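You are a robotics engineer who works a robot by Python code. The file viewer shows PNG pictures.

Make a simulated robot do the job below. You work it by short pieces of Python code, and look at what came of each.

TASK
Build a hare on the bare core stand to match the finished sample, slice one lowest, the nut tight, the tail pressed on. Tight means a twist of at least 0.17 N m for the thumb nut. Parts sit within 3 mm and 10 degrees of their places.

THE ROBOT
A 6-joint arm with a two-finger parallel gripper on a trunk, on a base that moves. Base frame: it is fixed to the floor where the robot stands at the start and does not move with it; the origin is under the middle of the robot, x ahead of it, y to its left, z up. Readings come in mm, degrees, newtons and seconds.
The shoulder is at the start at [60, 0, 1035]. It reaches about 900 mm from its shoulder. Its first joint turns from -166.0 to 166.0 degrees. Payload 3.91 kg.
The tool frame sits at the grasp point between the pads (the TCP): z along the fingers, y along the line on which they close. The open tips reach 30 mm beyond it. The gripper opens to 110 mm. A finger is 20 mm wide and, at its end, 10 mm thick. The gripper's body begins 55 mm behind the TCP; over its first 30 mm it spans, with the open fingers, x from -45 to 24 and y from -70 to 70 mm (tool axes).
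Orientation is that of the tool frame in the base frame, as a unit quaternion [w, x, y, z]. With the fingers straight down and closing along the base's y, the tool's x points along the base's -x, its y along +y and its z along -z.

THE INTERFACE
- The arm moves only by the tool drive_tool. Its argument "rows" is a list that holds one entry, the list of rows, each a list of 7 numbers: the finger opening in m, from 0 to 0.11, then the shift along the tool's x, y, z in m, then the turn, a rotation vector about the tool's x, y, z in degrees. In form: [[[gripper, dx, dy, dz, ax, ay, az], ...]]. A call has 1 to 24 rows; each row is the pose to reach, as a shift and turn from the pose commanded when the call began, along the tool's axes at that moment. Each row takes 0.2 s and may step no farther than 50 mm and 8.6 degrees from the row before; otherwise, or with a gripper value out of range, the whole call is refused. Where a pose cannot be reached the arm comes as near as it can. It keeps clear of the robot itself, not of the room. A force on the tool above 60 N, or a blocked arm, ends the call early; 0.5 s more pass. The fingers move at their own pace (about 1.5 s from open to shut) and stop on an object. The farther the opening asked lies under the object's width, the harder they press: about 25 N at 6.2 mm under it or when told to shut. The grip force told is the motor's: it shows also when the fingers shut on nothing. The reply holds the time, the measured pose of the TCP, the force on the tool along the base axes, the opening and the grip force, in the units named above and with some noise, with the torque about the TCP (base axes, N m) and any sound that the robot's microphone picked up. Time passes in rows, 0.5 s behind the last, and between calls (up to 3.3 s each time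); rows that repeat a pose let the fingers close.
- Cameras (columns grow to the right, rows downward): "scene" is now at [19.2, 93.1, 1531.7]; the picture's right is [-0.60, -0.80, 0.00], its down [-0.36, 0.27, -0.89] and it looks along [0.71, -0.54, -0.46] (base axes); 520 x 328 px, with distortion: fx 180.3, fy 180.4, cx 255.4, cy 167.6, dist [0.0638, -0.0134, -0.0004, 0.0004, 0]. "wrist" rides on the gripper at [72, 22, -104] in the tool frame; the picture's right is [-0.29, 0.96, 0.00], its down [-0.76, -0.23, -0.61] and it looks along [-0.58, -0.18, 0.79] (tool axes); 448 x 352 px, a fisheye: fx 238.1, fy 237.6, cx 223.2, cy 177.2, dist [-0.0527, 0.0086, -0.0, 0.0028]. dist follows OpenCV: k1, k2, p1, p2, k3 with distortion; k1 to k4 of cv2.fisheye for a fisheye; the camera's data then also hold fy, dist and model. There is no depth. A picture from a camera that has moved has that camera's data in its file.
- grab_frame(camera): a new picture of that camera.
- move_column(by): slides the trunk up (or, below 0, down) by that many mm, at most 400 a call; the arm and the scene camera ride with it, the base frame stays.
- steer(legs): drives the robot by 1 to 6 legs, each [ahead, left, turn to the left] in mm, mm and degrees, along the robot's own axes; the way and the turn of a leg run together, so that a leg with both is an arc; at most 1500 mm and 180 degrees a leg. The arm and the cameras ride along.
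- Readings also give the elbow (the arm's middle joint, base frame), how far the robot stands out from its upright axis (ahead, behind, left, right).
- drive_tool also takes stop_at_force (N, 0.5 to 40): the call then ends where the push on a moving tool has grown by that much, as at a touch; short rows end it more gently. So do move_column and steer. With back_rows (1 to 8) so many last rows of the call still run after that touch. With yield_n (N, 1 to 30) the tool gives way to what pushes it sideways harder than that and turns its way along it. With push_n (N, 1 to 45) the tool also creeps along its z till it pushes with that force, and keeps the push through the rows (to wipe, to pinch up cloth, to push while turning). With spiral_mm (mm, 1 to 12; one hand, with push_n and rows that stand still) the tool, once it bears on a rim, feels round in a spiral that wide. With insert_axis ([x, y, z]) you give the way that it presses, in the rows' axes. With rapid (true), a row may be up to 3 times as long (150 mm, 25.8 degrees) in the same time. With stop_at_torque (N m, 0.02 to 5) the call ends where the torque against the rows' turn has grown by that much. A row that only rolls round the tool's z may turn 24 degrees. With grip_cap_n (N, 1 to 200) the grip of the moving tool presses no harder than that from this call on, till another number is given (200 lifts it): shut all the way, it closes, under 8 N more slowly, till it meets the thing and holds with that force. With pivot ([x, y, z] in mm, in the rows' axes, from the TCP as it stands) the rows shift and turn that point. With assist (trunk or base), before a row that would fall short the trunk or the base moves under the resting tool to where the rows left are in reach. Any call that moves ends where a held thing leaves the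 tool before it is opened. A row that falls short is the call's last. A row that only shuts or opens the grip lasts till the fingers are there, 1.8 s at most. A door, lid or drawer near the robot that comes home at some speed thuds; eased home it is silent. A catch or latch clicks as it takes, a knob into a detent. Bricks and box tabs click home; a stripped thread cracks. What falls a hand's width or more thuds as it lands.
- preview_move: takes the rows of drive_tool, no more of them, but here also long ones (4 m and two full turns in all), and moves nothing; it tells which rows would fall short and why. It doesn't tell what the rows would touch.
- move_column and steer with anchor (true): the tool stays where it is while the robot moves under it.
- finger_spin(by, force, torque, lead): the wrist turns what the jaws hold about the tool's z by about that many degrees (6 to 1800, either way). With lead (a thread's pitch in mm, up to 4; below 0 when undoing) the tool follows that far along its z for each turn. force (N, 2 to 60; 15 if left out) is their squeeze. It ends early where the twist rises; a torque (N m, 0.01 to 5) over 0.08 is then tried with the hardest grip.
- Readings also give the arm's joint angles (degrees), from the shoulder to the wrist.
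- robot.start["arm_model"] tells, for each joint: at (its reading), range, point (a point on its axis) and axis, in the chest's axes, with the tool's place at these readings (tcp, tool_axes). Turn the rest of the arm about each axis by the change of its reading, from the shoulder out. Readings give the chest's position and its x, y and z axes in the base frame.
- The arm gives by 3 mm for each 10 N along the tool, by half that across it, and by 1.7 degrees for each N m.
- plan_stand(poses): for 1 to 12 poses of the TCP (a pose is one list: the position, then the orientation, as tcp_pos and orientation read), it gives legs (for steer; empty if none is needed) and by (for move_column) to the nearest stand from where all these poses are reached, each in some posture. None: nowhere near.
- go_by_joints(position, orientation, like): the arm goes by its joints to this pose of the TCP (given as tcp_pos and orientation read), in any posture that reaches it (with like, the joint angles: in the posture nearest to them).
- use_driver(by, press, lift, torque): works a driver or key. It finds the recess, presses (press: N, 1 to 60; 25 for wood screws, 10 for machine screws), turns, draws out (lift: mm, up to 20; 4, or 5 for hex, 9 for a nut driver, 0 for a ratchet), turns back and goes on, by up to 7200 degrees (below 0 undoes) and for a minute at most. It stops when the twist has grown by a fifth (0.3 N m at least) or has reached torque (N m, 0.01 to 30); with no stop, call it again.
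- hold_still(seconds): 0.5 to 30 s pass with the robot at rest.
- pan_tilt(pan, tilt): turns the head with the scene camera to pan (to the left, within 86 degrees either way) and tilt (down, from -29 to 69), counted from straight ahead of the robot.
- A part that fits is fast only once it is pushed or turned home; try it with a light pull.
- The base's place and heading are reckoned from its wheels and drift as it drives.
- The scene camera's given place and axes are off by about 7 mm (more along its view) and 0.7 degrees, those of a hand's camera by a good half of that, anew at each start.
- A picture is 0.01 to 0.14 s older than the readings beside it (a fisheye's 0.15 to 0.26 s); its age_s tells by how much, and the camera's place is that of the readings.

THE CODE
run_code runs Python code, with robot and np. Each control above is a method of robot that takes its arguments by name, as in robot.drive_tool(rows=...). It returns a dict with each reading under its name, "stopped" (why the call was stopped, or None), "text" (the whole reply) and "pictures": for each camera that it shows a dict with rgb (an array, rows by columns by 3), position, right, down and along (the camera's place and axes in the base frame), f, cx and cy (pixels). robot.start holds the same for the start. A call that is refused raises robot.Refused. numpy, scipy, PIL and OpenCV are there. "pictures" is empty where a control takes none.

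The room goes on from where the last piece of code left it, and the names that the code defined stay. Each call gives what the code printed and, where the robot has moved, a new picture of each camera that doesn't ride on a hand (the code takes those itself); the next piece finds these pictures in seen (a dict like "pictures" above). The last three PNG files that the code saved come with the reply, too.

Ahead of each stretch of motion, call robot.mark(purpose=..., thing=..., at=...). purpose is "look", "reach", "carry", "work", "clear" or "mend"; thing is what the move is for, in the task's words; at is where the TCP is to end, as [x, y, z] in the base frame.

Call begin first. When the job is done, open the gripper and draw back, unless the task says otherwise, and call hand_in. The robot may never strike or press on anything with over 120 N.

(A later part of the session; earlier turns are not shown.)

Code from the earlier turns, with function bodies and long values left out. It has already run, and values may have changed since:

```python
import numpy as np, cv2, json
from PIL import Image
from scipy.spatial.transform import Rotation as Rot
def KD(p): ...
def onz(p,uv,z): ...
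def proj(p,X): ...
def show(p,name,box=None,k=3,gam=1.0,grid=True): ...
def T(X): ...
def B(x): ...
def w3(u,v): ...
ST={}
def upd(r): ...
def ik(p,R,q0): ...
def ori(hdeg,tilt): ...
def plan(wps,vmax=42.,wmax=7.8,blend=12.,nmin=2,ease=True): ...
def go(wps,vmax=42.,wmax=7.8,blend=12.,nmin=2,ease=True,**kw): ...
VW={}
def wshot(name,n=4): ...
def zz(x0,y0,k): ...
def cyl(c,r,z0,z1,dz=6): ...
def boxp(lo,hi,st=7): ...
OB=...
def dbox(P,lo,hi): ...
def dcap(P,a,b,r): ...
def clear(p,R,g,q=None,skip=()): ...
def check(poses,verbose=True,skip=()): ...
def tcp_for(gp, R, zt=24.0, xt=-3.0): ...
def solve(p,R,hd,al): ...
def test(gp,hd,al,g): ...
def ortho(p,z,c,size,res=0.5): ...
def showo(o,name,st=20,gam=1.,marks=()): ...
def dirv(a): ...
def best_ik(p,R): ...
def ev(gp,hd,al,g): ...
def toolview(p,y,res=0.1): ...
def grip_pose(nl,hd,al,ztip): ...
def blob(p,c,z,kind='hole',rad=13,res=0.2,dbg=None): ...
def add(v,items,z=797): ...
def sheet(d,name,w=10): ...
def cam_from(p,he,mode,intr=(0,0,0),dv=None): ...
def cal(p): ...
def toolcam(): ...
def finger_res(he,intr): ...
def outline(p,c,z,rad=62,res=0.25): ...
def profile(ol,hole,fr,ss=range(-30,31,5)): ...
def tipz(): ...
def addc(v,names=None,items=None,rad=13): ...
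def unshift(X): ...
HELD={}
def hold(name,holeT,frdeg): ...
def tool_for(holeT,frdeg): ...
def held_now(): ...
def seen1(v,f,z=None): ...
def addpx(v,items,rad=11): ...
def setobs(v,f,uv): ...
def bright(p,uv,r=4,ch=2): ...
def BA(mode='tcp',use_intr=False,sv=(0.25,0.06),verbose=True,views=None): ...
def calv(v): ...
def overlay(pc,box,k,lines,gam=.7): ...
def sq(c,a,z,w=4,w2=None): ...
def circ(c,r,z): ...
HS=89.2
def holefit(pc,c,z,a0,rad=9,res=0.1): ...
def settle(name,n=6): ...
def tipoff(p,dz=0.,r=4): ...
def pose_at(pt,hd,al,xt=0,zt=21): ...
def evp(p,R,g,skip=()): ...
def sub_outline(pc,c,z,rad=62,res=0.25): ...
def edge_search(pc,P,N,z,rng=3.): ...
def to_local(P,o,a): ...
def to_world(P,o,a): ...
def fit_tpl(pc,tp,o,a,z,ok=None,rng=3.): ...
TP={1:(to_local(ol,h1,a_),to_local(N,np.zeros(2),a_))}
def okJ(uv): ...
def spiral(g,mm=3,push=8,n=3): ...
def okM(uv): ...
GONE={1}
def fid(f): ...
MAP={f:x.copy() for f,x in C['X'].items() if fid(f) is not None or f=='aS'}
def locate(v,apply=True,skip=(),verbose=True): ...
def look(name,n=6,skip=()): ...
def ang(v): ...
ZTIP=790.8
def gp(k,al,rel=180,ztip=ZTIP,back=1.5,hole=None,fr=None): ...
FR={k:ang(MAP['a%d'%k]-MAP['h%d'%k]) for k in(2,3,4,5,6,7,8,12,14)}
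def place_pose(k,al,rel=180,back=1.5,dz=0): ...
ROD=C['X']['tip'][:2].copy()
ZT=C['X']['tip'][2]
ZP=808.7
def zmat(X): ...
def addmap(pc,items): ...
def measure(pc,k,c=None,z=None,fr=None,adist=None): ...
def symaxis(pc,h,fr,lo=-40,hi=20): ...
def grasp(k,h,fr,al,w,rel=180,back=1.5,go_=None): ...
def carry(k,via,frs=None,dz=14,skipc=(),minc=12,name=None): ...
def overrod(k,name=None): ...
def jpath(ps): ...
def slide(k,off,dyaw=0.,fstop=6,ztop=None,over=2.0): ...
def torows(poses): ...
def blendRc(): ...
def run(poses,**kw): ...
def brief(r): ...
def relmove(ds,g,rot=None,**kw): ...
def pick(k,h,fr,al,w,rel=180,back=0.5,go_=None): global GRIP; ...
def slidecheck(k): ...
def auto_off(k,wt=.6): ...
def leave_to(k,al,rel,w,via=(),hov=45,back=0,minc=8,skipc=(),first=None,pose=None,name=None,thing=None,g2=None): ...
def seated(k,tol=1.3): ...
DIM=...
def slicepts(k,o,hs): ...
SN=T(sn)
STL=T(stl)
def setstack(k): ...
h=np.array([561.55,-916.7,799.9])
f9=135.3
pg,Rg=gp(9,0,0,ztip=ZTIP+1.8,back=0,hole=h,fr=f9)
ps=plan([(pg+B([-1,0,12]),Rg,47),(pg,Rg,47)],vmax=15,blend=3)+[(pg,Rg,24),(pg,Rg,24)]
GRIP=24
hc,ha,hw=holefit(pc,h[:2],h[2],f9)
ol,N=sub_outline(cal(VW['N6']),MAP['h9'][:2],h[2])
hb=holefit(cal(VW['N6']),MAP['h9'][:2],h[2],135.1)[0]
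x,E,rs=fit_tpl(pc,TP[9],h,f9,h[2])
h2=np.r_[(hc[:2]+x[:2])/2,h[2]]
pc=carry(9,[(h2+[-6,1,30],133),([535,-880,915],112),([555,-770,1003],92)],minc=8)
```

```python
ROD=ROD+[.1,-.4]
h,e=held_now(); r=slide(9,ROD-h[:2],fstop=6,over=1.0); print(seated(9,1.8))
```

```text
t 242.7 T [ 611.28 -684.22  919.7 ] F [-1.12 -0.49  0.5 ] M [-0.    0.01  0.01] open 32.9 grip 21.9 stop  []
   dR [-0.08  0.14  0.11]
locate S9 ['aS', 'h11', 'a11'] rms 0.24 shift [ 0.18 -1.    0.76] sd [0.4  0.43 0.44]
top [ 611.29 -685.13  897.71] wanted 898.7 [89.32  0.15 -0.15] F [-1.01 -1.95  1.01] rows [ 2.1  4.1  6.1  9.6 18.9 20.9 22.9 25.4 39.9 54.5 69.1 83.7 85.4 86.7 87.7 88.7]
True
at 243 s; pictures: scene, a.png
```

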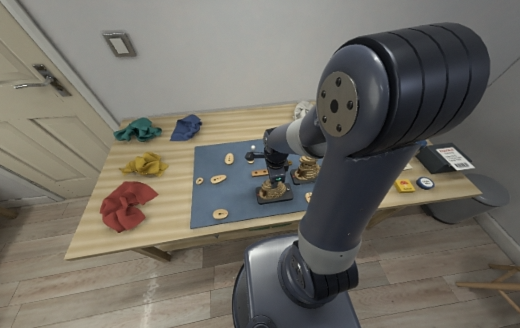

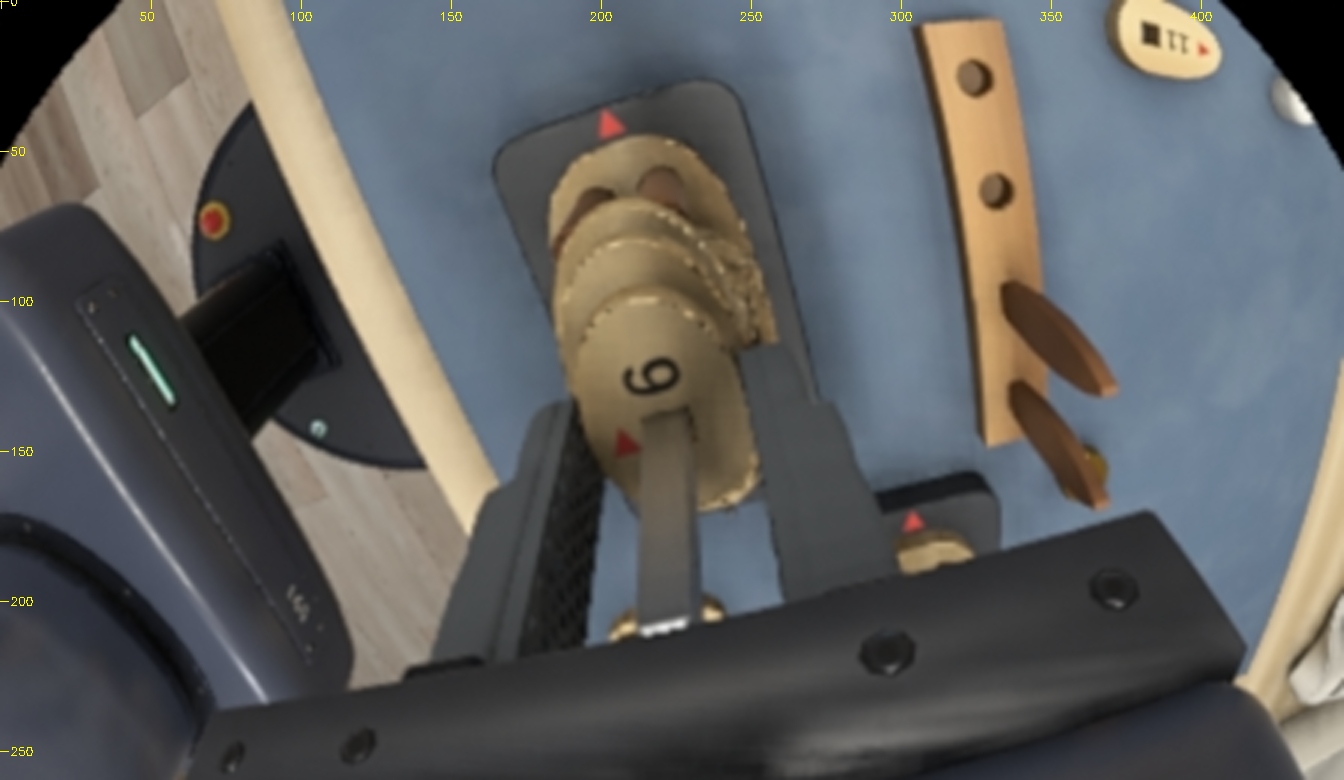

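```python
setstack(9); FR[10]=141.2
pc=leave_to(10,24,0,28,first=(0,0,98),via=[(B([650,-590,1005]),ori(106,9))],skipc=('stack',),minc=3)
if pc is not None: h,fa=measure(pc,10); fo,w=symaxis(pc,h,FR[10],-10,16)
```

```text
rows 30 ok True q end [-30.56  58.1   62.59  23.55  70.51  57.51] max step [1.73 3.19 4.11 1.94 3.84 2.47] clear {'rod': (4, 'body'), 'stack': (3, 'fing')}
16 [[611, -685, 921], [611, -685, 922], [611, -685, 938], [611, -685, 975], [612, -684, 1012], [624, -655, 1014], [638, -620, 1009], [652, -586, 1002], [666, -555, 985], [679, -525, 967], [693, -494, 950], [707, -463, 932], [721, -433, 914], [735, -402, 897], [740, -390, 878], [740, -389, 867]]
t 247.2 T [ 740.78 -388.86  865.5 ] F [-0.96  0.35  0.9 ] M [ 0.   -0.04  0.  ] open 44.1 grip 0.1 stop  []
   dR [-0.33  0.03 -0.14]
locate N10 ['a10', 'a14', 'h10', 'h14'] rms 0.30 shift [-0.25  0.71  0.12] sd [0.28 0.25 0.36]
slice 10 hole [ 733.88 -383.79  800.76] [ 733.78 -383.85  800.76] side 8.73 square 142.2 arrow 140.9
  outline: turn -2.65 side 0.14 width 27.8 at 0 len -13.8 19.8
at 248 s; pictures: scene, a.png
```

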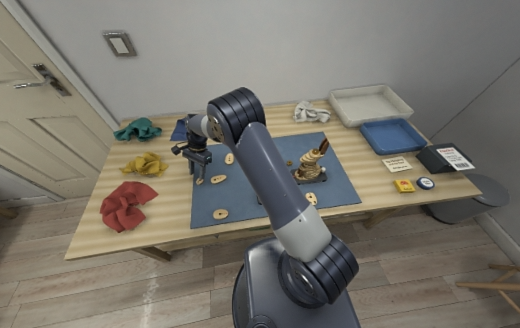

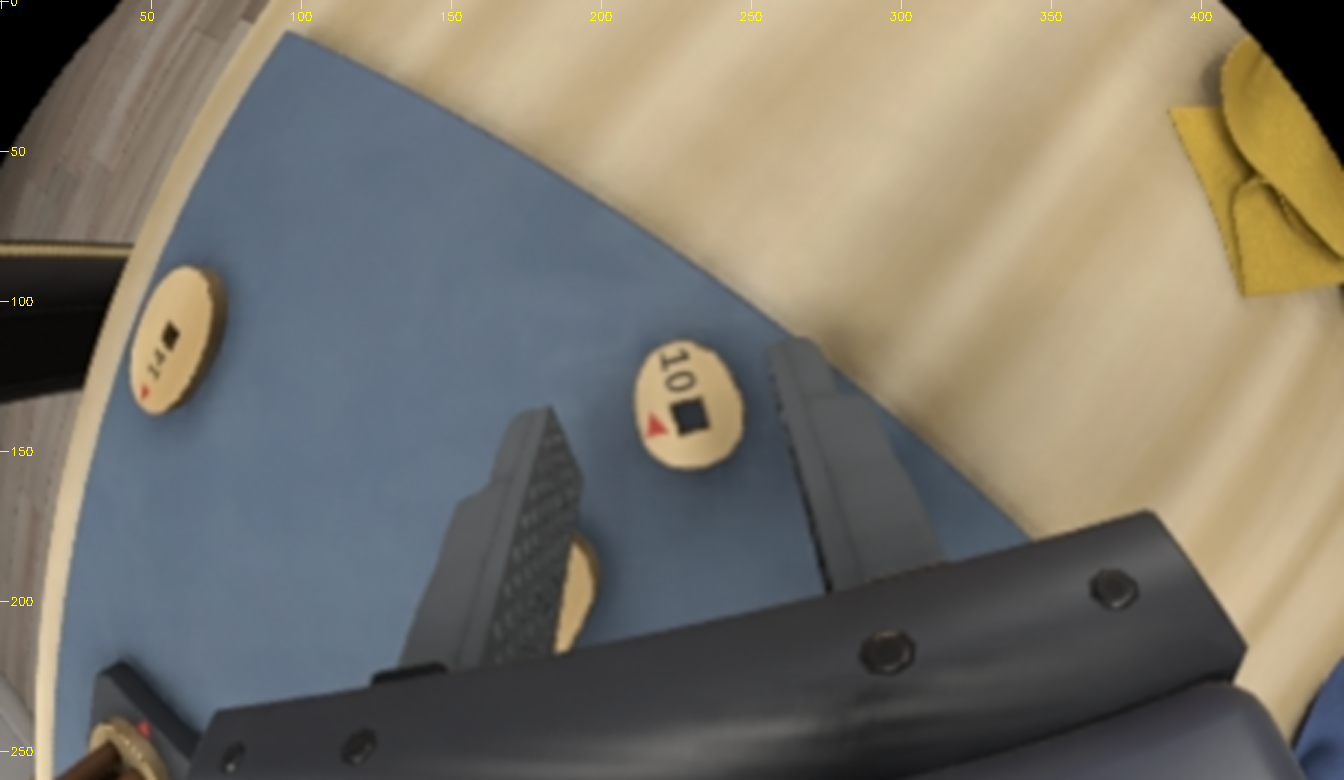

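```python
p9=cal(VW['N9']); z=MAP['h15'][2]; h15=holefit(p9,MAP['h15'][:2],z,0)[0]; a15=blob(p9,MAP['a15'][:2],z,'red',rad=8)[0]
sl=[blob(p9,T(onz(p9,[w3(*u)],z)[0])[:2],z,rad=10) for u in((798,48),(760,108))]; print(sl)
FR[15]=ang(h15-(sl[0][0]+sl[1][0])/2); SLOT=to_local([s_[0] for s_ in sl],h15,FR[15]); print(FR[15],SLOT,to_local(a15,h15,FR[15]))
ra=ang(to_local(a15,h15,FR[15])); r9=ang(MAP['a9']-MAP['h9'])-135.3
a10=blob(pc,MAP['a10'][:2],h[2],'red',rad=8)[0]; print(ra,r9,ang(a10-h)-ra,ang(MAP['a10']-MAP['h10'])-ra)
f10=np.mean([ang(a10-h)-(ra+r9)/2,141.,fo]); print(f10)
h2,f=pick(10,h,f10,24,w,rel=0,back=0,go_=w+14)
del OB['stack']
pc=carry(10,[(h2+[0,-4,32],f-2),([690,-500,935],118),([630,-630,1003],96)],minc=5)
```

```text
[(array([ 543.83, -835.08,  799.99]), array([266.04,  15.46]), np.float32(68.32636)), (array([ 543.6 , -853.18,  799.99]), array([252.73,  35.73]), np.float32(70.517685))]
359.39156206259725 [[-24.94   9.05]
 [-24.97  -9.05]] [-0.24  9.63]
91.42138668239801 92.62361694757067 142.76440344297612 143.04880831826898
140.57154218967148
rows 7 ok True q end [-30.44  62.27  63.05  24.45  66.06  55.87] max step [0.09 1.21 0.24 0.4  1.35 0.59] clear {'table': (53, 'body')}
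t 249.8 T [ 740.13 -389.16  823.9 ] F [ 0.03 -0.72  0.8 ] M [-0.   -0.02  0.02] open 26.8 grip 22.9 stop  ['mean force: [0.0, -0.23, 0.3]']
   dR [0.01 0.07 0.08]
locate G10 ['a14', 'h14'] rms 0.36 shift [-0.46 -0.1   0.11] sd [0.45 0.64 0.55]
F [ 0.31 -0.25  0.51] tipz 792.5332901663362
slice 10 hole [ 733.72 -384.28  800.76] [ 733.49 -384.29  800.76] side 8.82 square 142.2 arrow 141.0
rows 13 ok True q end [ 10.18  10.33 111.05  26.09  65.91  66.57] max step [6.32 5.77 6.5  0.7  1.74 2.08] clear {'rod': (8, 'fing')}
[[734, -386, 817], [728, -403, 846], [718, -429, 870], [707, -455, 894], [697, -481, 918], [686, -508, 939], [672, -538, 955], [659, -568, 970], [645, -598, 986], [631, -628, 1000], [619, -662, 1000], [612, -682, 994], [611, -685, 986]]
t 254.1 T [ 611.52 -693.39 1007.5 ] F [-0.22  0.6   0.  ] M [-0.01  0.03 -0.05] open 26.8 grip 22.8 stop  []
   dR [ 0.13 -0.04 -0.19]
locate R10 ['a14', 'h14', 'h11', 'a11'] rms 0.10 shift [ 0.13 -0.5   0.83] sd [0.49 0.42 0.36]
held [ 611.88 -686.02  985.09] [88.97 -0.21  0.07] blob [-11.06 -11.11   0.  ] rod-held [-0.86  0.59] F [-0.05 -0.    0.02]
at 255 s; pictures: scene, a.png, b.png
```

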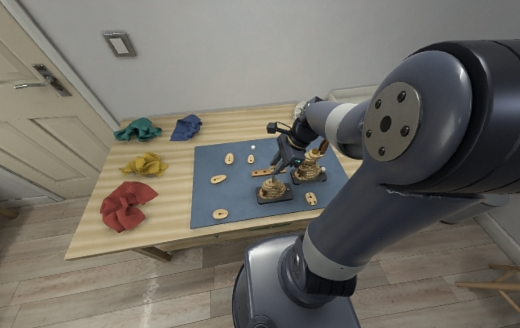

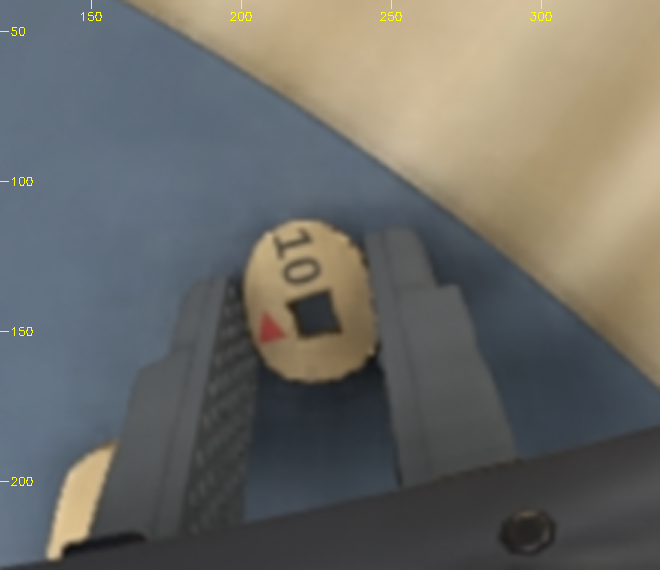

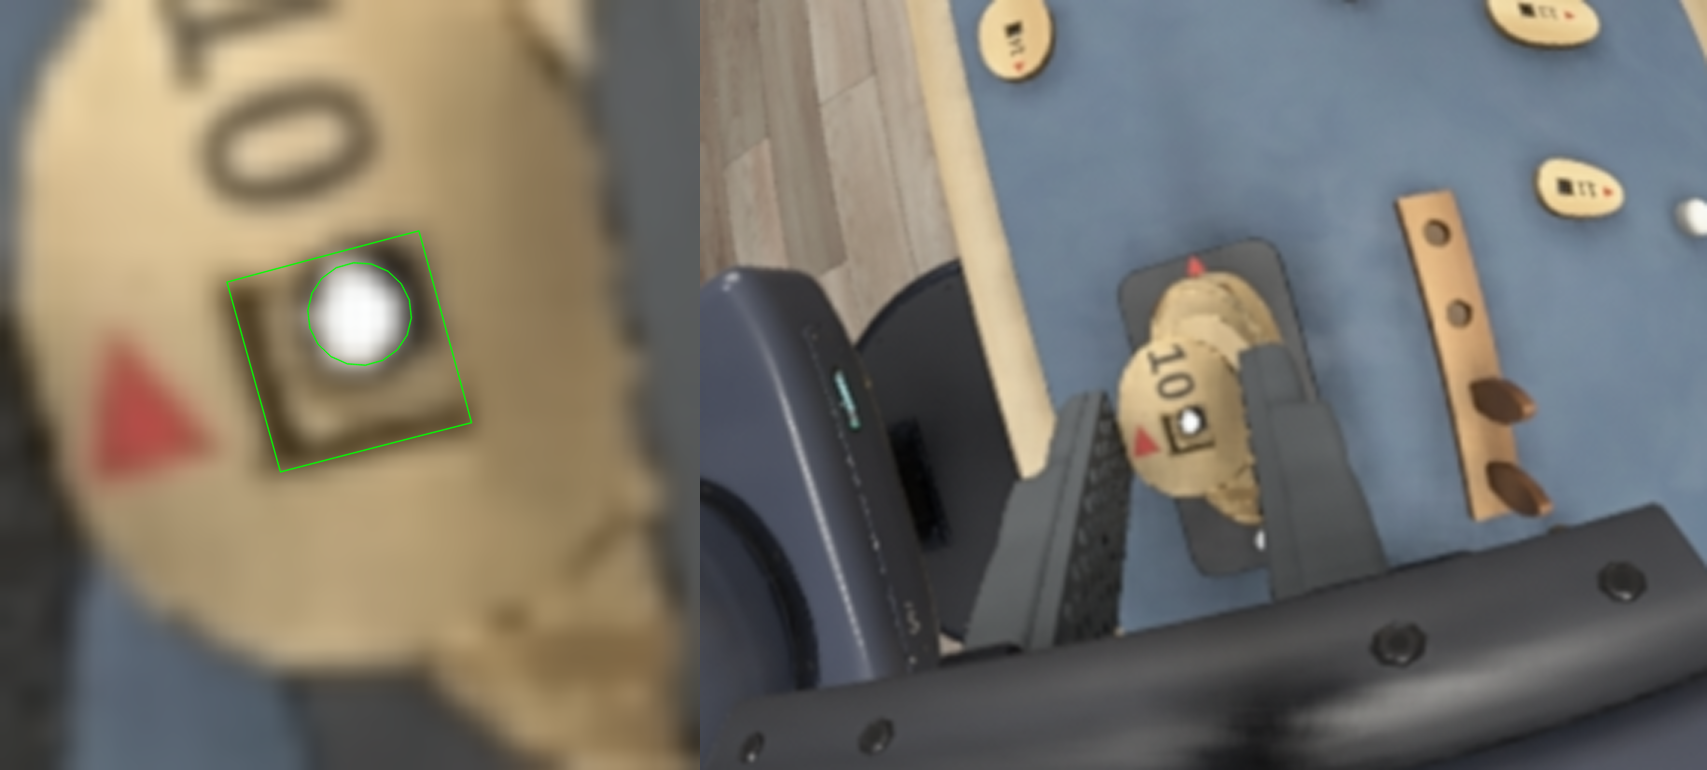

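```python
if slidecheck(10):
    r=slide(10,auto_off(10),fstop=6,over=2.0); print(seated(10,2.2))
    if seated(10,2.2):
        Image.open('a.png').save('c.png'); setstack(10)
        pc=leave_to(11,24,180,32,first=(0,-5,90),via=[(B([680,-680,1005]),ori(112,24))],skipc=('stack',))
        if pc is not None: h,fa=measure(pc,11); fo,w=symaxis(pc,h,fa,-10,30)
```

```text
rows 10 ok True q end [ 10.11  21.05 116.26  30.91  51.66  57.82] max step [0.02 1.29 0.72 0.67 1.5  1.1 ] clear {'rod': (8, 'fing'), 'sample': (58, 'body')}
tip [-0.98  0.48] [225.05 142.13] map [-0.86  0.59]
t 259.5 T [ 610.35 -693.38  931.5 ] F [0.15 1.2  4.9 ] M [ 0.08 -0.05  0.04] open 26.8 grip 23.1 stop  []
   dR [ 0.08 -0.21 -0.1 ]
locate S10 ['h11', 'a11'] rms 0.21 shift [ 0.03  0.33 -0.08] sd [0.49 0.5  0.69]
top [ 610.54 -685.32  908.19] wanted 908.7 [88.97 -0.29  0.15] F [0.5  1.25 3.7 ] rows [ 0.8  2.8  4.8  8.3 17.6 19.6 21.6 24.1 36.2 48.2 60.3 72.4 74.1 75.4 76.4 77.4 78.4]
True
rows 32 ok True q end [-8.42 61.72 55.43  7.4  85.78 16.28] max step [1.11 2.64 3.03 1.37 3.54 2.55] clear {'rod': (10, 'fing'), 'sample': (59, 'body'), 'rack': (40, 'fing'), 'stack': (3, 'fing')}
17 [[610, -693, 932], [610, -693, 933], [610, -694, 949], [610, -696, 987], [614, -697, 1019], [636, -692, 1015], [659, -686, 1010], [681, -679, 1003], [699, -673, 988], [717, -666, 973], [735, -659, 958], [752, -652, 942], [770, -645, 927], [788, -638, 911], [806, -631, 896], [813, -629, 878], [813, -629, 867]]
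t 264.7 T [ 813.81 -627.01  864.7 ] F [0.79 0.34 1.  ] M [ 0.02 -0.02  0.  ] open 47.2 grip 0.0 stop  []
   dR [-0.29 -0.11  0.04]
locate N11 ['a15', 'aS', 'h15', 'h11', 'a11', 'h13', 'a13'] rms 0.21 shift [-0.16  0.31  0.1 ] sd [0.27 0.21 0.21]
slice 11 hole [ 805.32 -626.78  800.29] [ 805.22 -626.58  800.29] side 8.90 square 349.6 arrow 347.4
  outline: turn -0.36 side 0.21 width 29.7 at 4 len -14.9 35.6
at 265 s; pictures: scene, c.png, a.png
```

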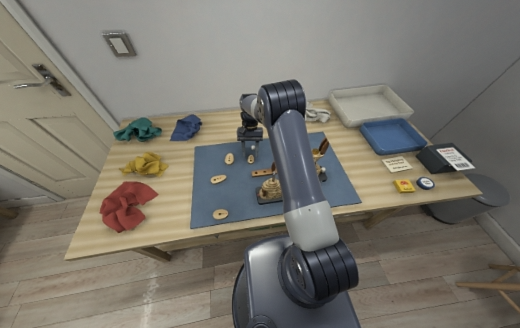

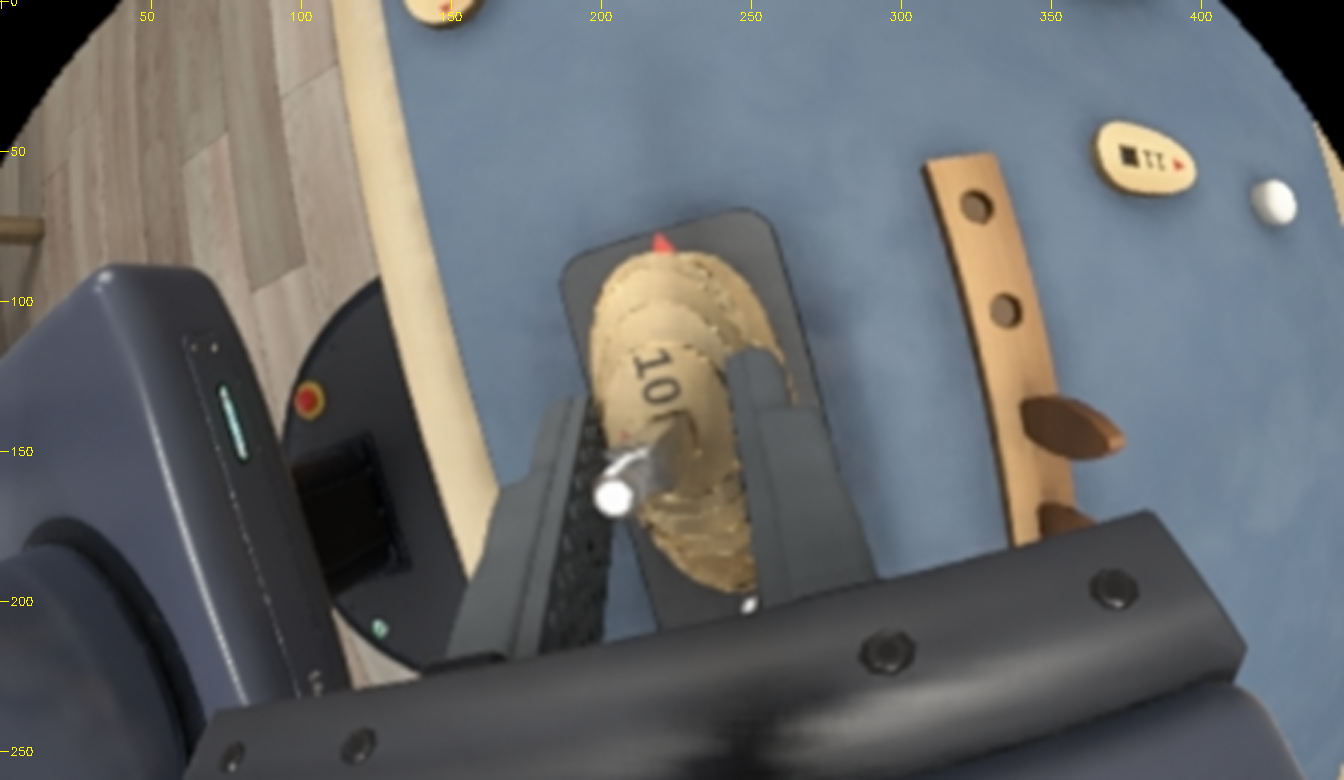

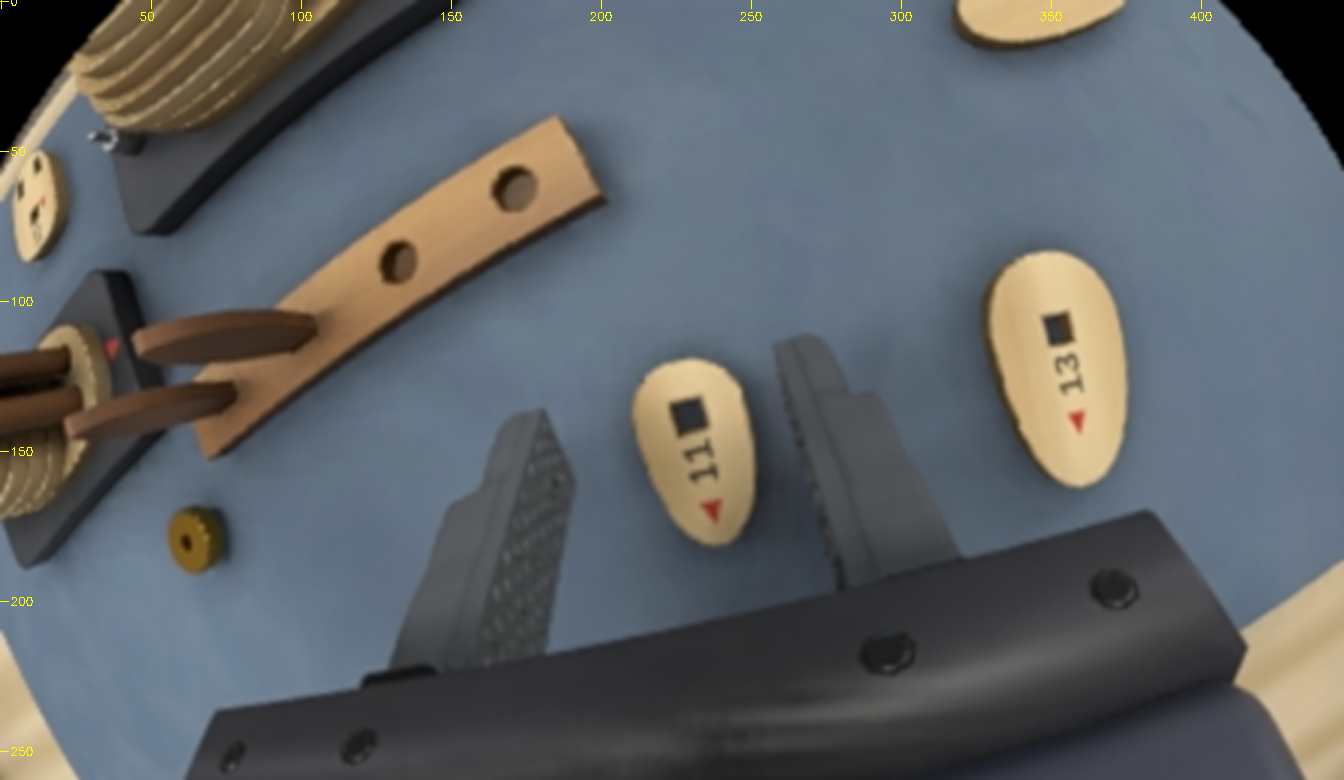

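```python
h2,f=pick(11,h,(fo+fa)/2,24,w,rel=180,back=-2,go_=w+14)
del OB['stack']
pc=carry(11,[(h2+[-2,0,32],f+3),([730,-640,925],35),([645,-670,1003],77)],minc=5)
```

```text
rows 7 ok True q end [-8.24 66.02 55.38  7.86 81.4  16.55] max step [0.18 1.3  0.24 0.24 1.13 0.1 ] clear {'rack': (46, 'fing'), 'table': (53, 'body')}
t 267.2 T [ 815.86 -629.79  823.3 ] F [-0.31 -1.45  2.1 ] M [0.01 0.02 0.  ] open 29.0 grip 22.6 stop  ['mean force: [1.09, -1.16, 1.29]']
   dR [-0.21  0.19 -0.09]
locate G11 ['aS', 'h13', 'a13'] rms 0.25 shift [ 1.    0.26 -0.32] sd [0.22 0.37 0.31]
F [-0.35 -1.43  2.13] tipz 791.4554340391387
slice 11 hole [ 806.19 -627.44  800.29] [ 805.96 -627.35  800.29] side 8.84 square 349.0 arrow 347.8
rows 16 ok True q end [-24.05  13.45 107.93 -23.66  69.98 -56.36] max step [1.37 4.64 5.94 2.54 3.51 5.63] clear {'rod': (9, 'fing'), 'rack': (51, 'fing')}
[[805, -627, 817], [796, -629, 842], [784, -631, 857], [771, -633, 873], [759, -635, 888], [747, -637, 904], [734, -639, 919], [721, -644, 934], [705, -649, 947], [690, -654, 961], [675, -660, 975], [660, -665, 989], [645, -670, 1001], [625, -679, 1000], [613, -685, 994], [611, -685, 986]]
t 271.5 T [ 608.5  -676.88 1007.9 ] F [ 0.81 -0.02  0.2 ] M [0. 0. 0.] open 28.9 grip 22.4 stop  []
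   dR [0.04 0.08 0.01]
locate R11 ['a15', 'aS', 'h15'] rms 0.06 shift [-0.69  0.43  0.11] sd [0.49 0.48 0.67]
held [ 607.79 -687.51  985.31] [89.2   0.12  0.06] blob [-2.18  0.05  0.  ] rod-held [3.23 2.07] F [ 0.14 -0.25  0.15]
at 272 s; pictures: scene, a.png, b.png
```

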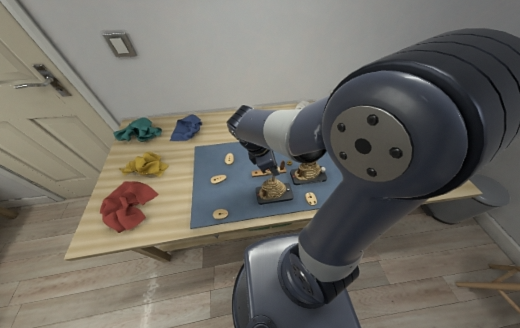

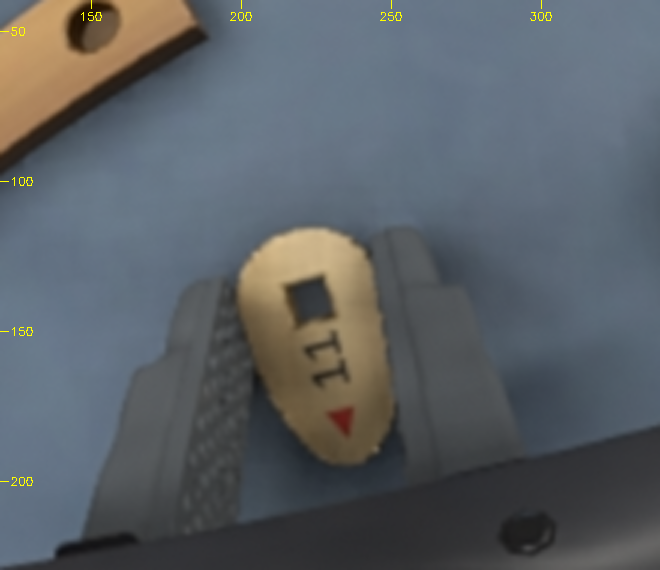

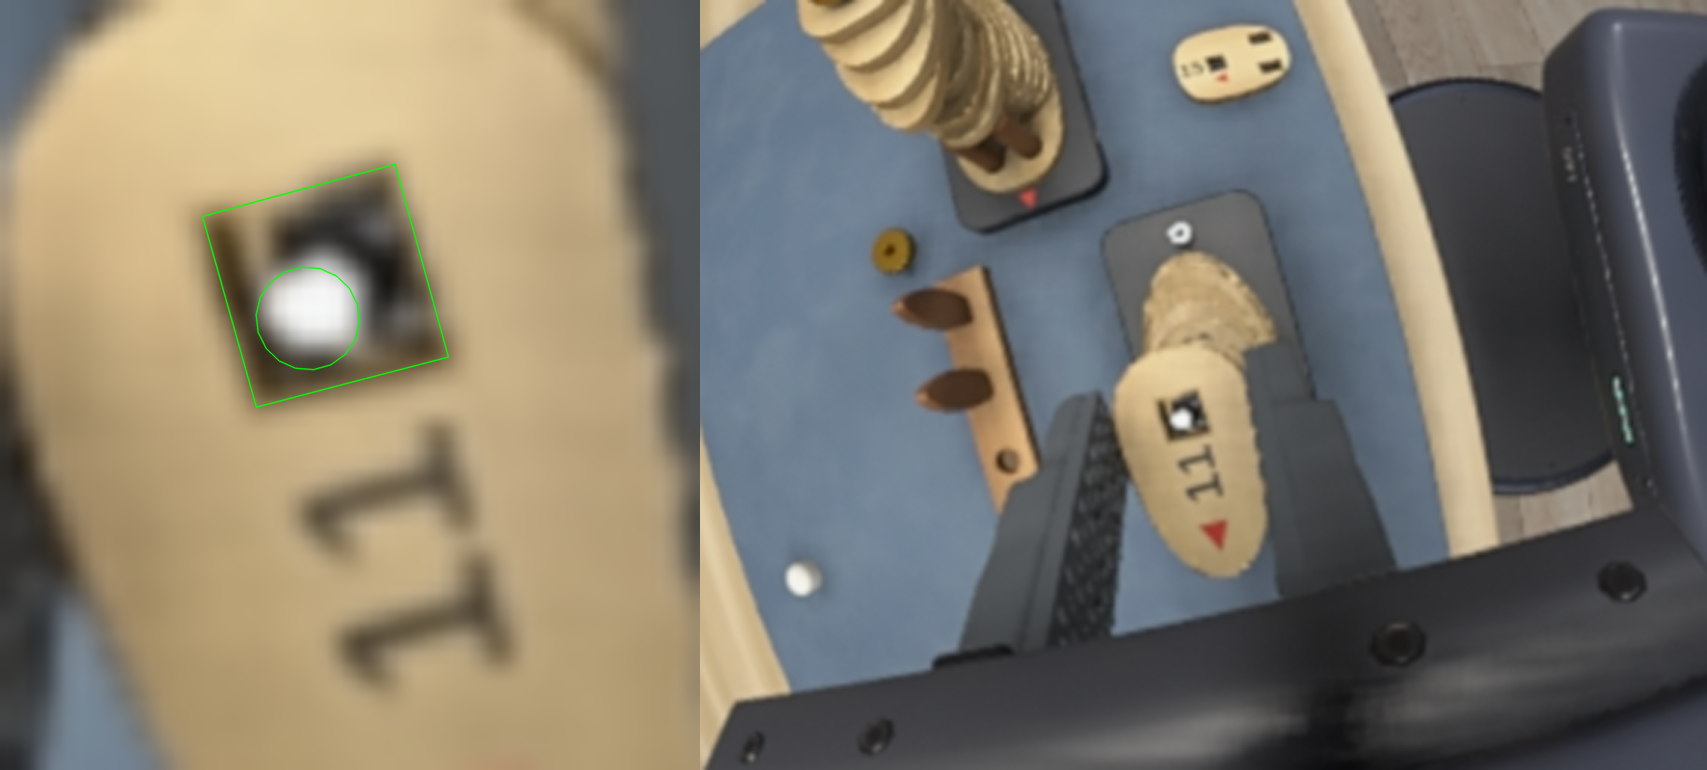

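```python
def tipoff(p,dz=0.,r=4):
    pc=cal(p); h,e=held_now(); uv=proj(pc,B([*ROD,h[2]-dz]))[0]
    for i in range(2): uv=bright(p,uv,r)
    X=T(onz(pc,[uv],h[2]-dz)[0]); return (X-h)[:2],uv
def slide(k,off,dyaw=0.,fstop=6,ztop=None,over=2.0):
    h,e=held_now(); ztop=ZP+10*k-.5 if ztop is None else ztop; D=h[2]-ztop
    a=h[2]-10-ZT; b=h[2]-10-954.5
    zs=[z for z in [.1,max(a-2,.4),a-.3,a+1.7,a+5,b-3,b-1,b+1,b+3.5] if z>0 and z<D-3.5]
    m=int(np.ceil((D-3.4-zs[-1])/16)); zs+=list(np.linspace(zs[-1],D-3.4,m+1)[1:])+[D-2,D-1]+list(np.arange(D,D+over+.1,1))
    r=relmove([(off[0],off[1],-z) for z in zs],GRIP,rot=[[0,0,dyaw]]*len(zs),stop_at_force=fstop)
    pc=look('S%d'%k,4); h,e=held_now(); print('top',h,'wanted',ztop,e,'F',ST['F'],'rows',np.round(zs,1))
    show(VW['S%d'%k],'a.png',(0,0,448,260),3); return r
if slidecheck(11): r=slide(11,auto_off(11),fstop=6,over=1.0); print(seated(11,2.2))
```

```text
rows 10 ok True q end [-23.6   21.25 113.27 -26.34  58.   -50.68] max step [0.11 1.04 0.61 0.39 1.3  0.74] clear {'rod': (7, 'fing')}
tip [2.65 1.55] [222.09 141.29] map [3.23 2.07]
t 274.6 T [ 612.77 -673.17  985.8 ] F [-0.85 -2.53 -0.4 ] M [-0.03  0.04 -0.01] open 28.9 grip 22.6 stop stopped in row 10: the force on the tool changed by as much as was ask []
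   dR [-0.07  0.27 -0.03]
locate S11 ['a15', 'aS', 'h15'] rms 0.08 shift [-0.48 -0.67 -0.1 ] sd [0.44 0.51 0.65]
top [ 612.12 -684.78  963.15] wanted 918.2 [89.06  0.49 -0.22] F [-0.68 -3.01 -1.21] rows [ 0.1  1.5  3.2  5.2  8.5 17.8 19.8 21.8 24.3 37.4 50.6 63.7 65.1 66.1 67.1 68.1]
False
at 275 s; pictures: scene, a.png
```

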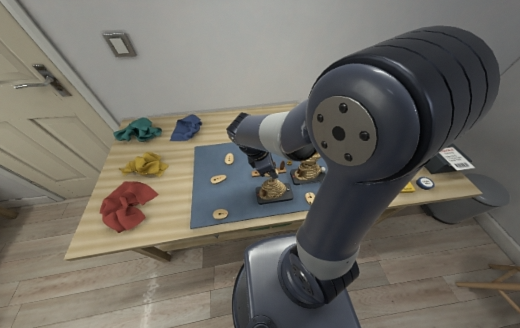

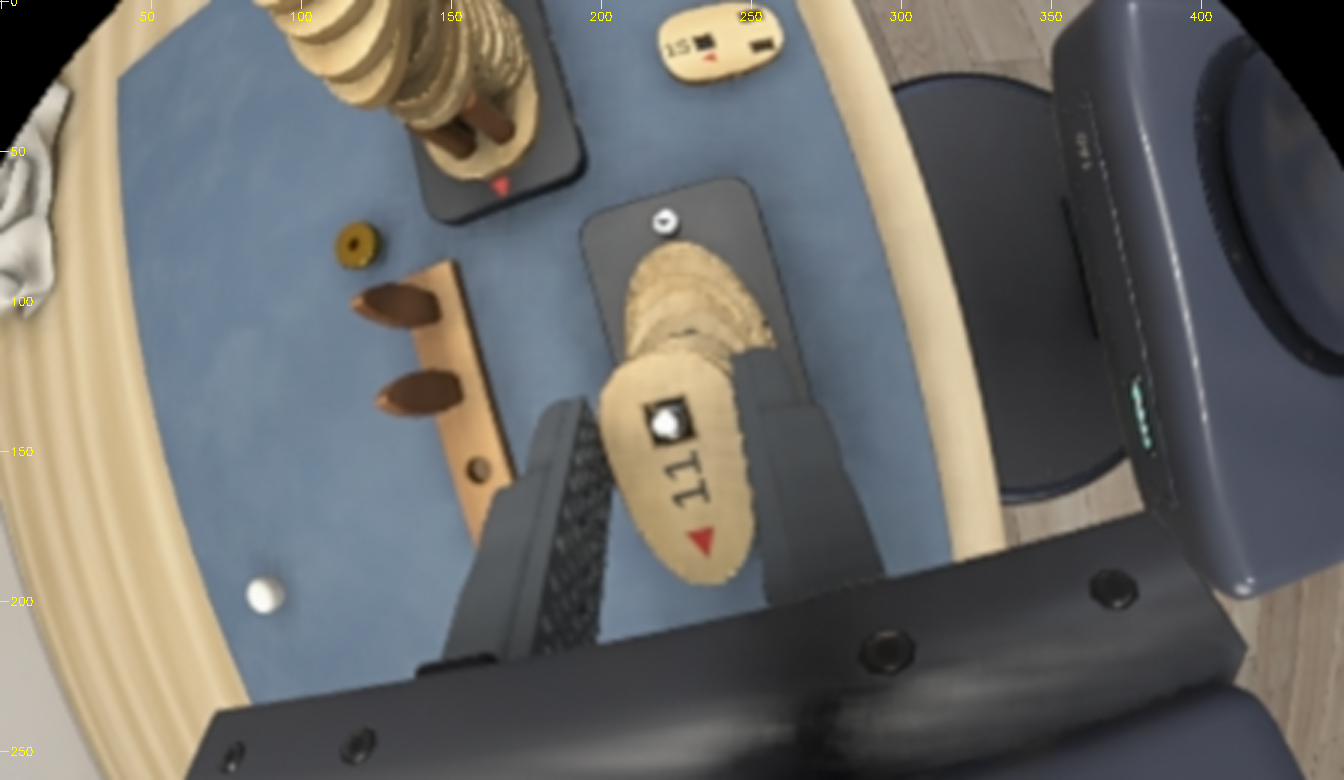

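```python
pc=cal(VW['S11']); h,e=held_now(); print(tipoff(VW['S11'],h[2]-ZT))
ims=[]
for v in('G11','R11','S11'):
    p=VW[v]; pcv=cal(p); Ro=p['Rt']@HELD['R']; o=p['tcp']+p['Rt']@HELD['p']
    W=lambda x,y,z=0:T(o+Ro@np.array([x,y,z]))
    ims.append(overlay(pcv,(195,110,260,200),8,[[W(4.4*i,4.4*j) for i,j in((1,1),(1,-1),(-1,-1),(-1,1),(1,1))],W(25.5,0),W(35.6,0),W(-14.9,0)],1.))
Image.fromarray(np.hstack(ims)).save('a.png')
```

```text
(array([-0.26, -0.26]), array([221.27, 140.73]))
at 275 s; pictures: a.png
```

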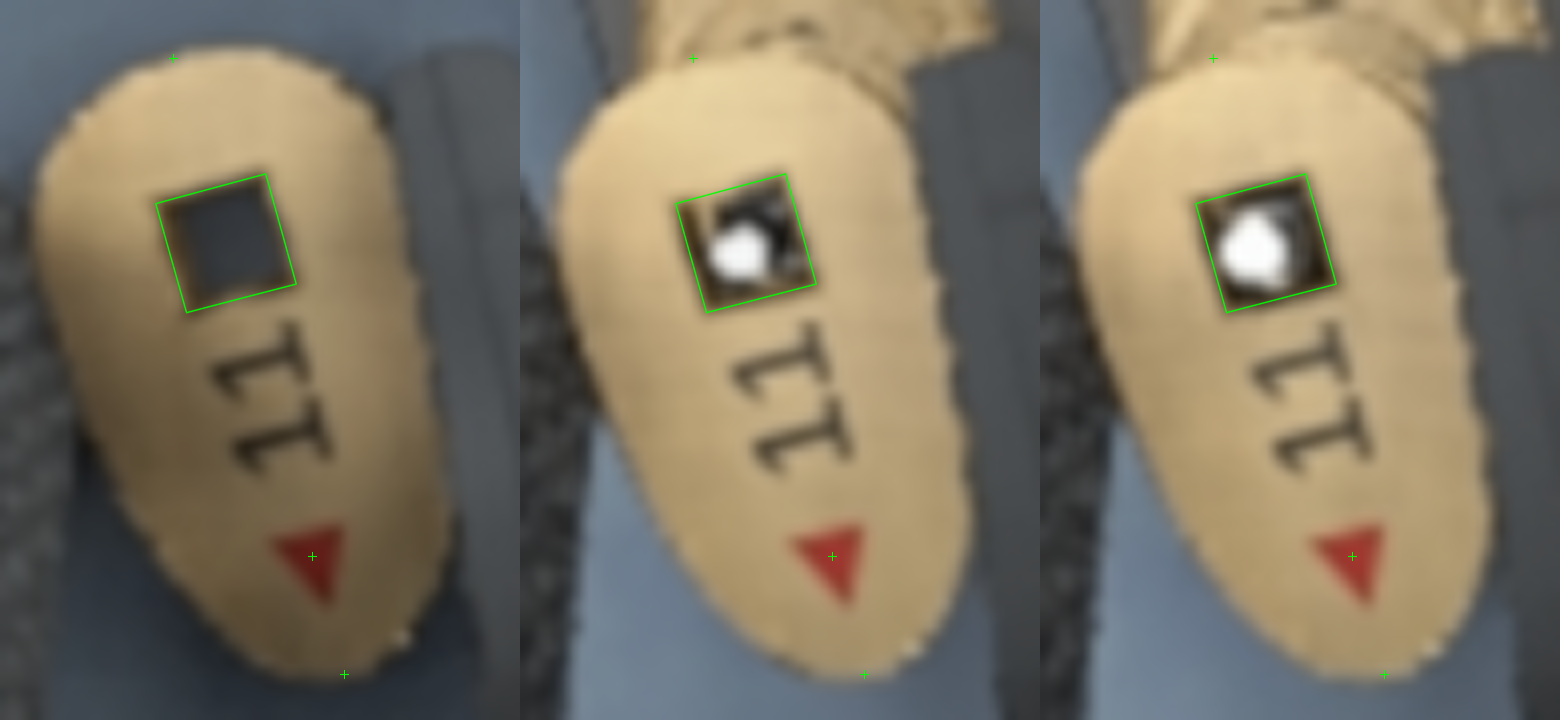

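```python
def finish(k,off,fstop=6.5,over=1.):
    h,e=held_now(); D=h[2]-(ZP+10*k-.5)
    zs=[.3,2,4.5]+list(np.linspace(4.5,D-3.4,int(np.ceil((D-8)/15))+1)[1:])+[D-2,D-1]+list(np.arange(D,D+over+.1,1))
    r=relmove([(off[0],off[1],-z) for z in zs],GRIP,stop_at_force=fstop)
    pc=look('S%d'%k,4); h,e=held_now(); print('top',h,e,'F',ST['F']); show(VW['S%d'%k],'a.png',(0,0,448,260),3)
finish(11,(-.45,-.85))
```

```text
t 278.3 T [ 612.14 -674.77  942.9 ] F [-0.98 -1.98  0.9 ] M [-0.12  0.   -0.01] open 28.9 grip 22.9 stop  []
   dR [-0.07  0.2  -0.18]
locate S11 ['aS'] rms 0.09 shift [-0.74  0.56 -0.39] sd [0.61 0.46 0.79]
top [ 611.33 -685.23  919.73] [89.01  0.28 -0.05] F [-1.02 -2.56  0.76]
at 279 s; pictures: scene, a.png
```

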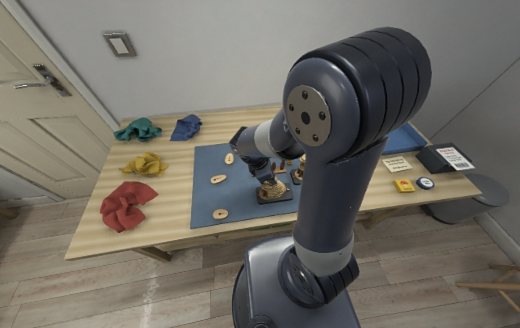

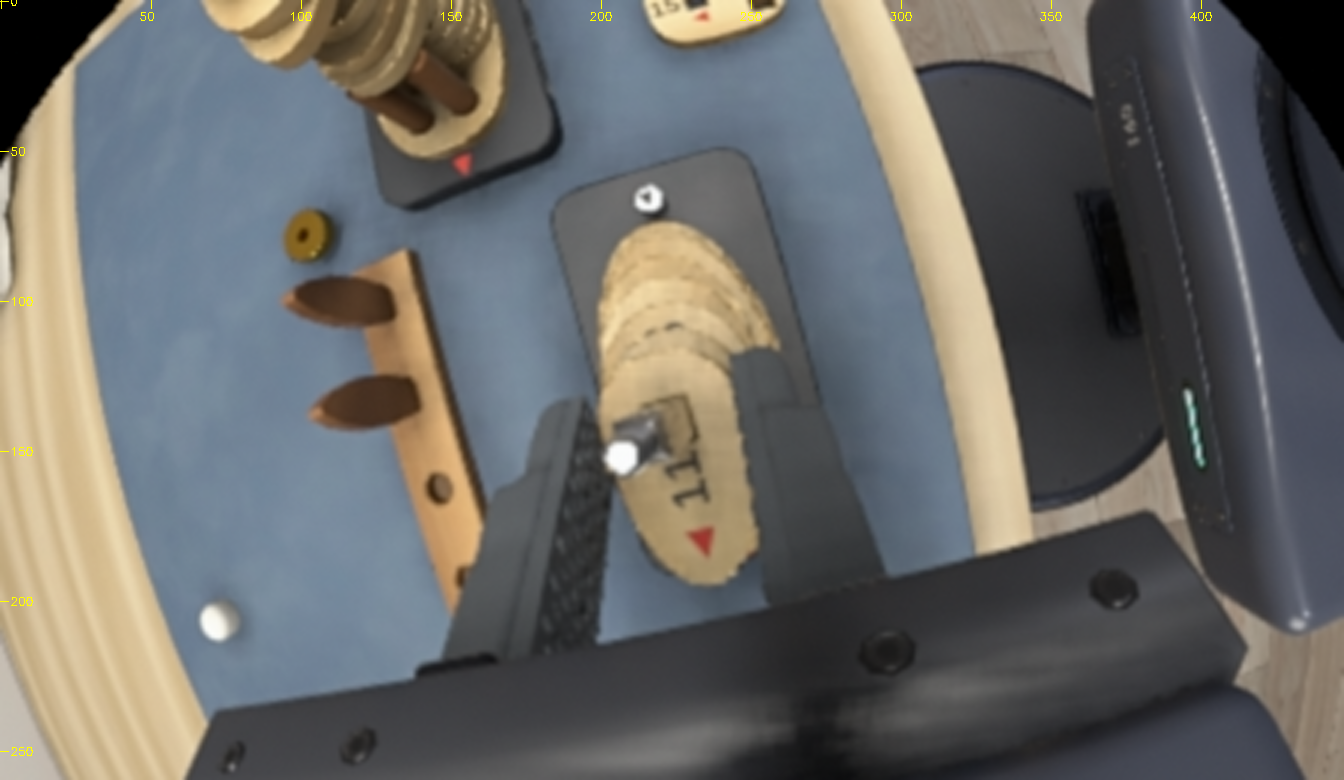

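```python
DIM[11]=(-15,36,30)
PIN=np.r_[to_world(to_local(STL,SN,89.3)*[1,0],ROD,HS),STL[2]]; print(PIN)
keep=dict(OB); setstack(15); OB['nut']=cyl(ROD,12.5,958,972); OB.pop('rod'); OB['rack']=boxp((708,-779,790),(741,-619,805))
def ori3(hd,al,roll): return ori(hd,al)@Rot.from_euler('x',roll,degrees=True).as_matrix()
for ears in(False,True):
    if ears: OB['ears']=boxp((ROD[0]-14,ROD[1]-39,955),(ROD[0]+14,ROD[1]-12,1031),5)
    out=[]
    for hd in list(range(240,330,10))+list(range(60,140,10)):
        for al in((-22,-16,-10,-4) if hd>180 else (20,26,32,38)):
            for roll in(-12,0,12):
                R=ori3(hd,al,roll); p=B(PIN)-R@np.array([0,0,25]); c=clear(p,R,26,None,skip=('table','trays','wall'))
                P=(B(OB['stack'])-p)@R
                fing=min(dbox(P,(-10,11,-55),(10,23,30)).min(),dbox(P,(-10,-23,-55),(10,-11,30)).min())
                body=min(dbox(P,(-45,-72,-105),(24,72,-55)).min(),dcap(P,(79,24,-114),(79,24,-114),21).min())
                m=min([body]+[v[0] for k_,v in c.items() if k_!='stack']); out.append((round(m),round(fing,1),hd,al,roll))
    out=[o for o in out if o[1]>2]; out.sort(reverse=True); print(out[:10])
OB.clear(); OB.update(keep)
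```

```text
[ 610.03 -756.72  834.07]
[(9, np.float64(3.3), 270, -10, 12), (7, np.float64(4.0), 270, -10, 0), (7, np.float64(3.0), 270, -10, -12), (1, np.float64(3.1), 270, -16, 12), (-3, np.float64(4.1), 270, -4, 0), (-3, np.float64(4.0), 270, -4, 12), (-3, np.float64(3.7), 270, -4, -12), (-3, np.float64(3.3), 270, -22, 12), (-4, np.float64(3.7), 270, -16, 0), (-4, np.float64(2.6), 280, -22, 12)]
[(8, np.float64(3.3), 270, -10, 12), (7, np.float64(4.0), 270, -10, 0), (7, np.float64(3.0), 270, -10, -12), (1, np.float64(3.1), 270, -16, 12), (-3, np.float64(3.3), 270, -22, 12), (-4, np.float64(4.1), 270, -4, 0), (-4, np.float64(4.0), 270, -4, 12), (-4, np.float64(3.7), 270, -4, -12), (-4, np.float64(3.7), 270, -16, 0), (-4, np.float64(2.6), 280, -22, 12)]
at 279 s; pictures: none, as the robot has not moved
```

```python
keep=dict(OB); setstack(15); OB['nut']=cyl(ROD,12.5,958,972); OB.pop('rod'); OB['rack']=boxp((708,-779,790),(741,-619,805))
OB['ears']=boxp((ROD[0]-14,ROD[1]-39,955),(ROD[0]+14,ROD[1]-12,1031),5)
allp=B(np.concatenate([OB[k] for k in('stack','nut','ears','sample')])); allp=allp[np.linalg.norm(allp-B(PIN),axis=1)<300][::2]
st=B(OB['stack']); st=st[np.linalg.norm(st-B(PIN),axis=1)<90]
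out=[]
for hd in range(0,360,10):
    for al in range(-30,61,6):
        R=ori(hd,al); P0=(allp-B(PIN))@R; S0_=(st-B(PIN))@R
        for xt in(-5,0,5):
            o=np.array([xt,0,25.]); P=P0+o; S_=S0_+o
            fing=min(dbox(S_,(-10,10.5,-55),(10,24,30)).min(),dbox(S_,(-10,-24,-55),(10,-10.5,30)).min())
            if fing<2: continue
            body=min(dbox(P,(-45,-72,-105),(24,72,-55)).min(),dcap(P,(79,24,-114),(79,24,-114),21).min(),dcap(P,(35,10,-122),(79,24,-120),12).min(),dcap(P,(0,0,-135),(0,0,-205),45).min(),dcap(P,(0,0,-205),(0,0,-205),62).min())
            out.append((round(body),round(float(fing),1),hd,al,xt))
out.sort(reverse=True); print(out[:24])
for b_,f_,hd,al,xt in out[:8]:
    R=ori(hd,al); q=best_ik(B(PIN)-R@np.array([xt,0,25.]),R); print(hd,al,xt,None if q is None else q.round())
OB.clear(); OB.update(keep)
```

```text
[(9, 6.4, 280, -12, -5), (7, 4.2, 290, -12, -5), (5, 8.7, 270, -6, -5), (3, 3.8, 270, -12, 0), (2, 6.7, 280, -6, -5), (2, 2.4, 60, 6, 5), (2, 2.3, 240, -12, -5), (2, 2.3, 60, 12, 5), (2, 2.2, 240, -18, -5), (2, 2.2, 60, 18, 5), (0, 7.0, 260, -6, -5), (0, 4.1, 70, 60, 5), (0, 4.0, 270, -6, 0), (0, 3.6, 70, 54, 5), (0, 3.3, 70, 48, 5), (-2, 8.4, 270, -12, -5), (-2, 4.5, 290, -6, -5), (-2, 3.2, 70, 42, 5), (-3, 4.9, 250, -6, -5), (-3, 2.4, 260, -6, 0), (-3, 2.1, 280, -6, 0), (-4, 4.9, 70, 6, 5), (-4, 4.6, 250, -12, -5), (-4, 4.6, 70, 12, 5)]
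280 -12 -5 [  15.   33.  115.   17.   39. -131.]
290 -12 -5 [  15.   33.  114.   15.   41. -138.]
270 -6 -5 [  12.   31.  118.   11.   33. -113.]
270 -12 0 [  15.   32.  117.   20.   37. -123.]
280 -6 -5 [  12.   31.  117.   10.   35. -121.]
60 6 5 [ 12.  29. 121.  12.  29.  96.]
240 -12 -5 [  16.   30.  122.   25.   29. -100.]
60 12 5 [ 16.  30. 122.  25.  29.  80.]
at 279 s; pictures: none, as the robot has not moved
```

```python
setstack(11)
pc=leave_to(12,24,0,38,first=(0,14,72),via=[(B([650,-570,965]),ori(274,24))],skipc=('stack',))
if pc is not None: h,fa=measure(pc,12); fo,w=symaxis(pc,h,fa,-14,44)
```

```text
rows 24 ok True q end [-43.42  53.72  71.95 -22.38  68.25 -49.56] max step [1.87 2.75 3.4  0.9  3.53 1.25] clear {'rod': (15, 'fing'), 'stack': (4, 'fing')}
13 [[611, -674, 943], [611, -674, 944], [611, -671, 960], [611, -663, 998], [619, -641, 1004], [633, -609, 986], [647, -577, 969], [664, -546, 951], [681, -516, 933], [698, -485, 915], [716, -455, 897], [723, -442, 879], [723, -441, 867]]
t 282.3 T [ 724.68 -441.74  866.  ] F [-0.03  0.14  0.  ] M [-0.03  0.01 -0.02] open 52.7 grip 0.1 stop  []
   dR [-0.26  0.   -0.  ]
locate N12 ['a12', 'a14', 'h12', 'h14', 'h13', 'a13'] rms 0.33 shift [-0.43  0.44 -0.63] sd [0.24 0.26 0.16]
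slice 12 hole [ 725.2  -449.63  800.65] [ 725.4  -449.7   800.65] side 8.72 square 279.9 arrow 281.4
  outline: turn -0.28 side -0.03 width 35.9 at 4 len -17.8 52.6
at 283 s; pictures: scene, a.png
```

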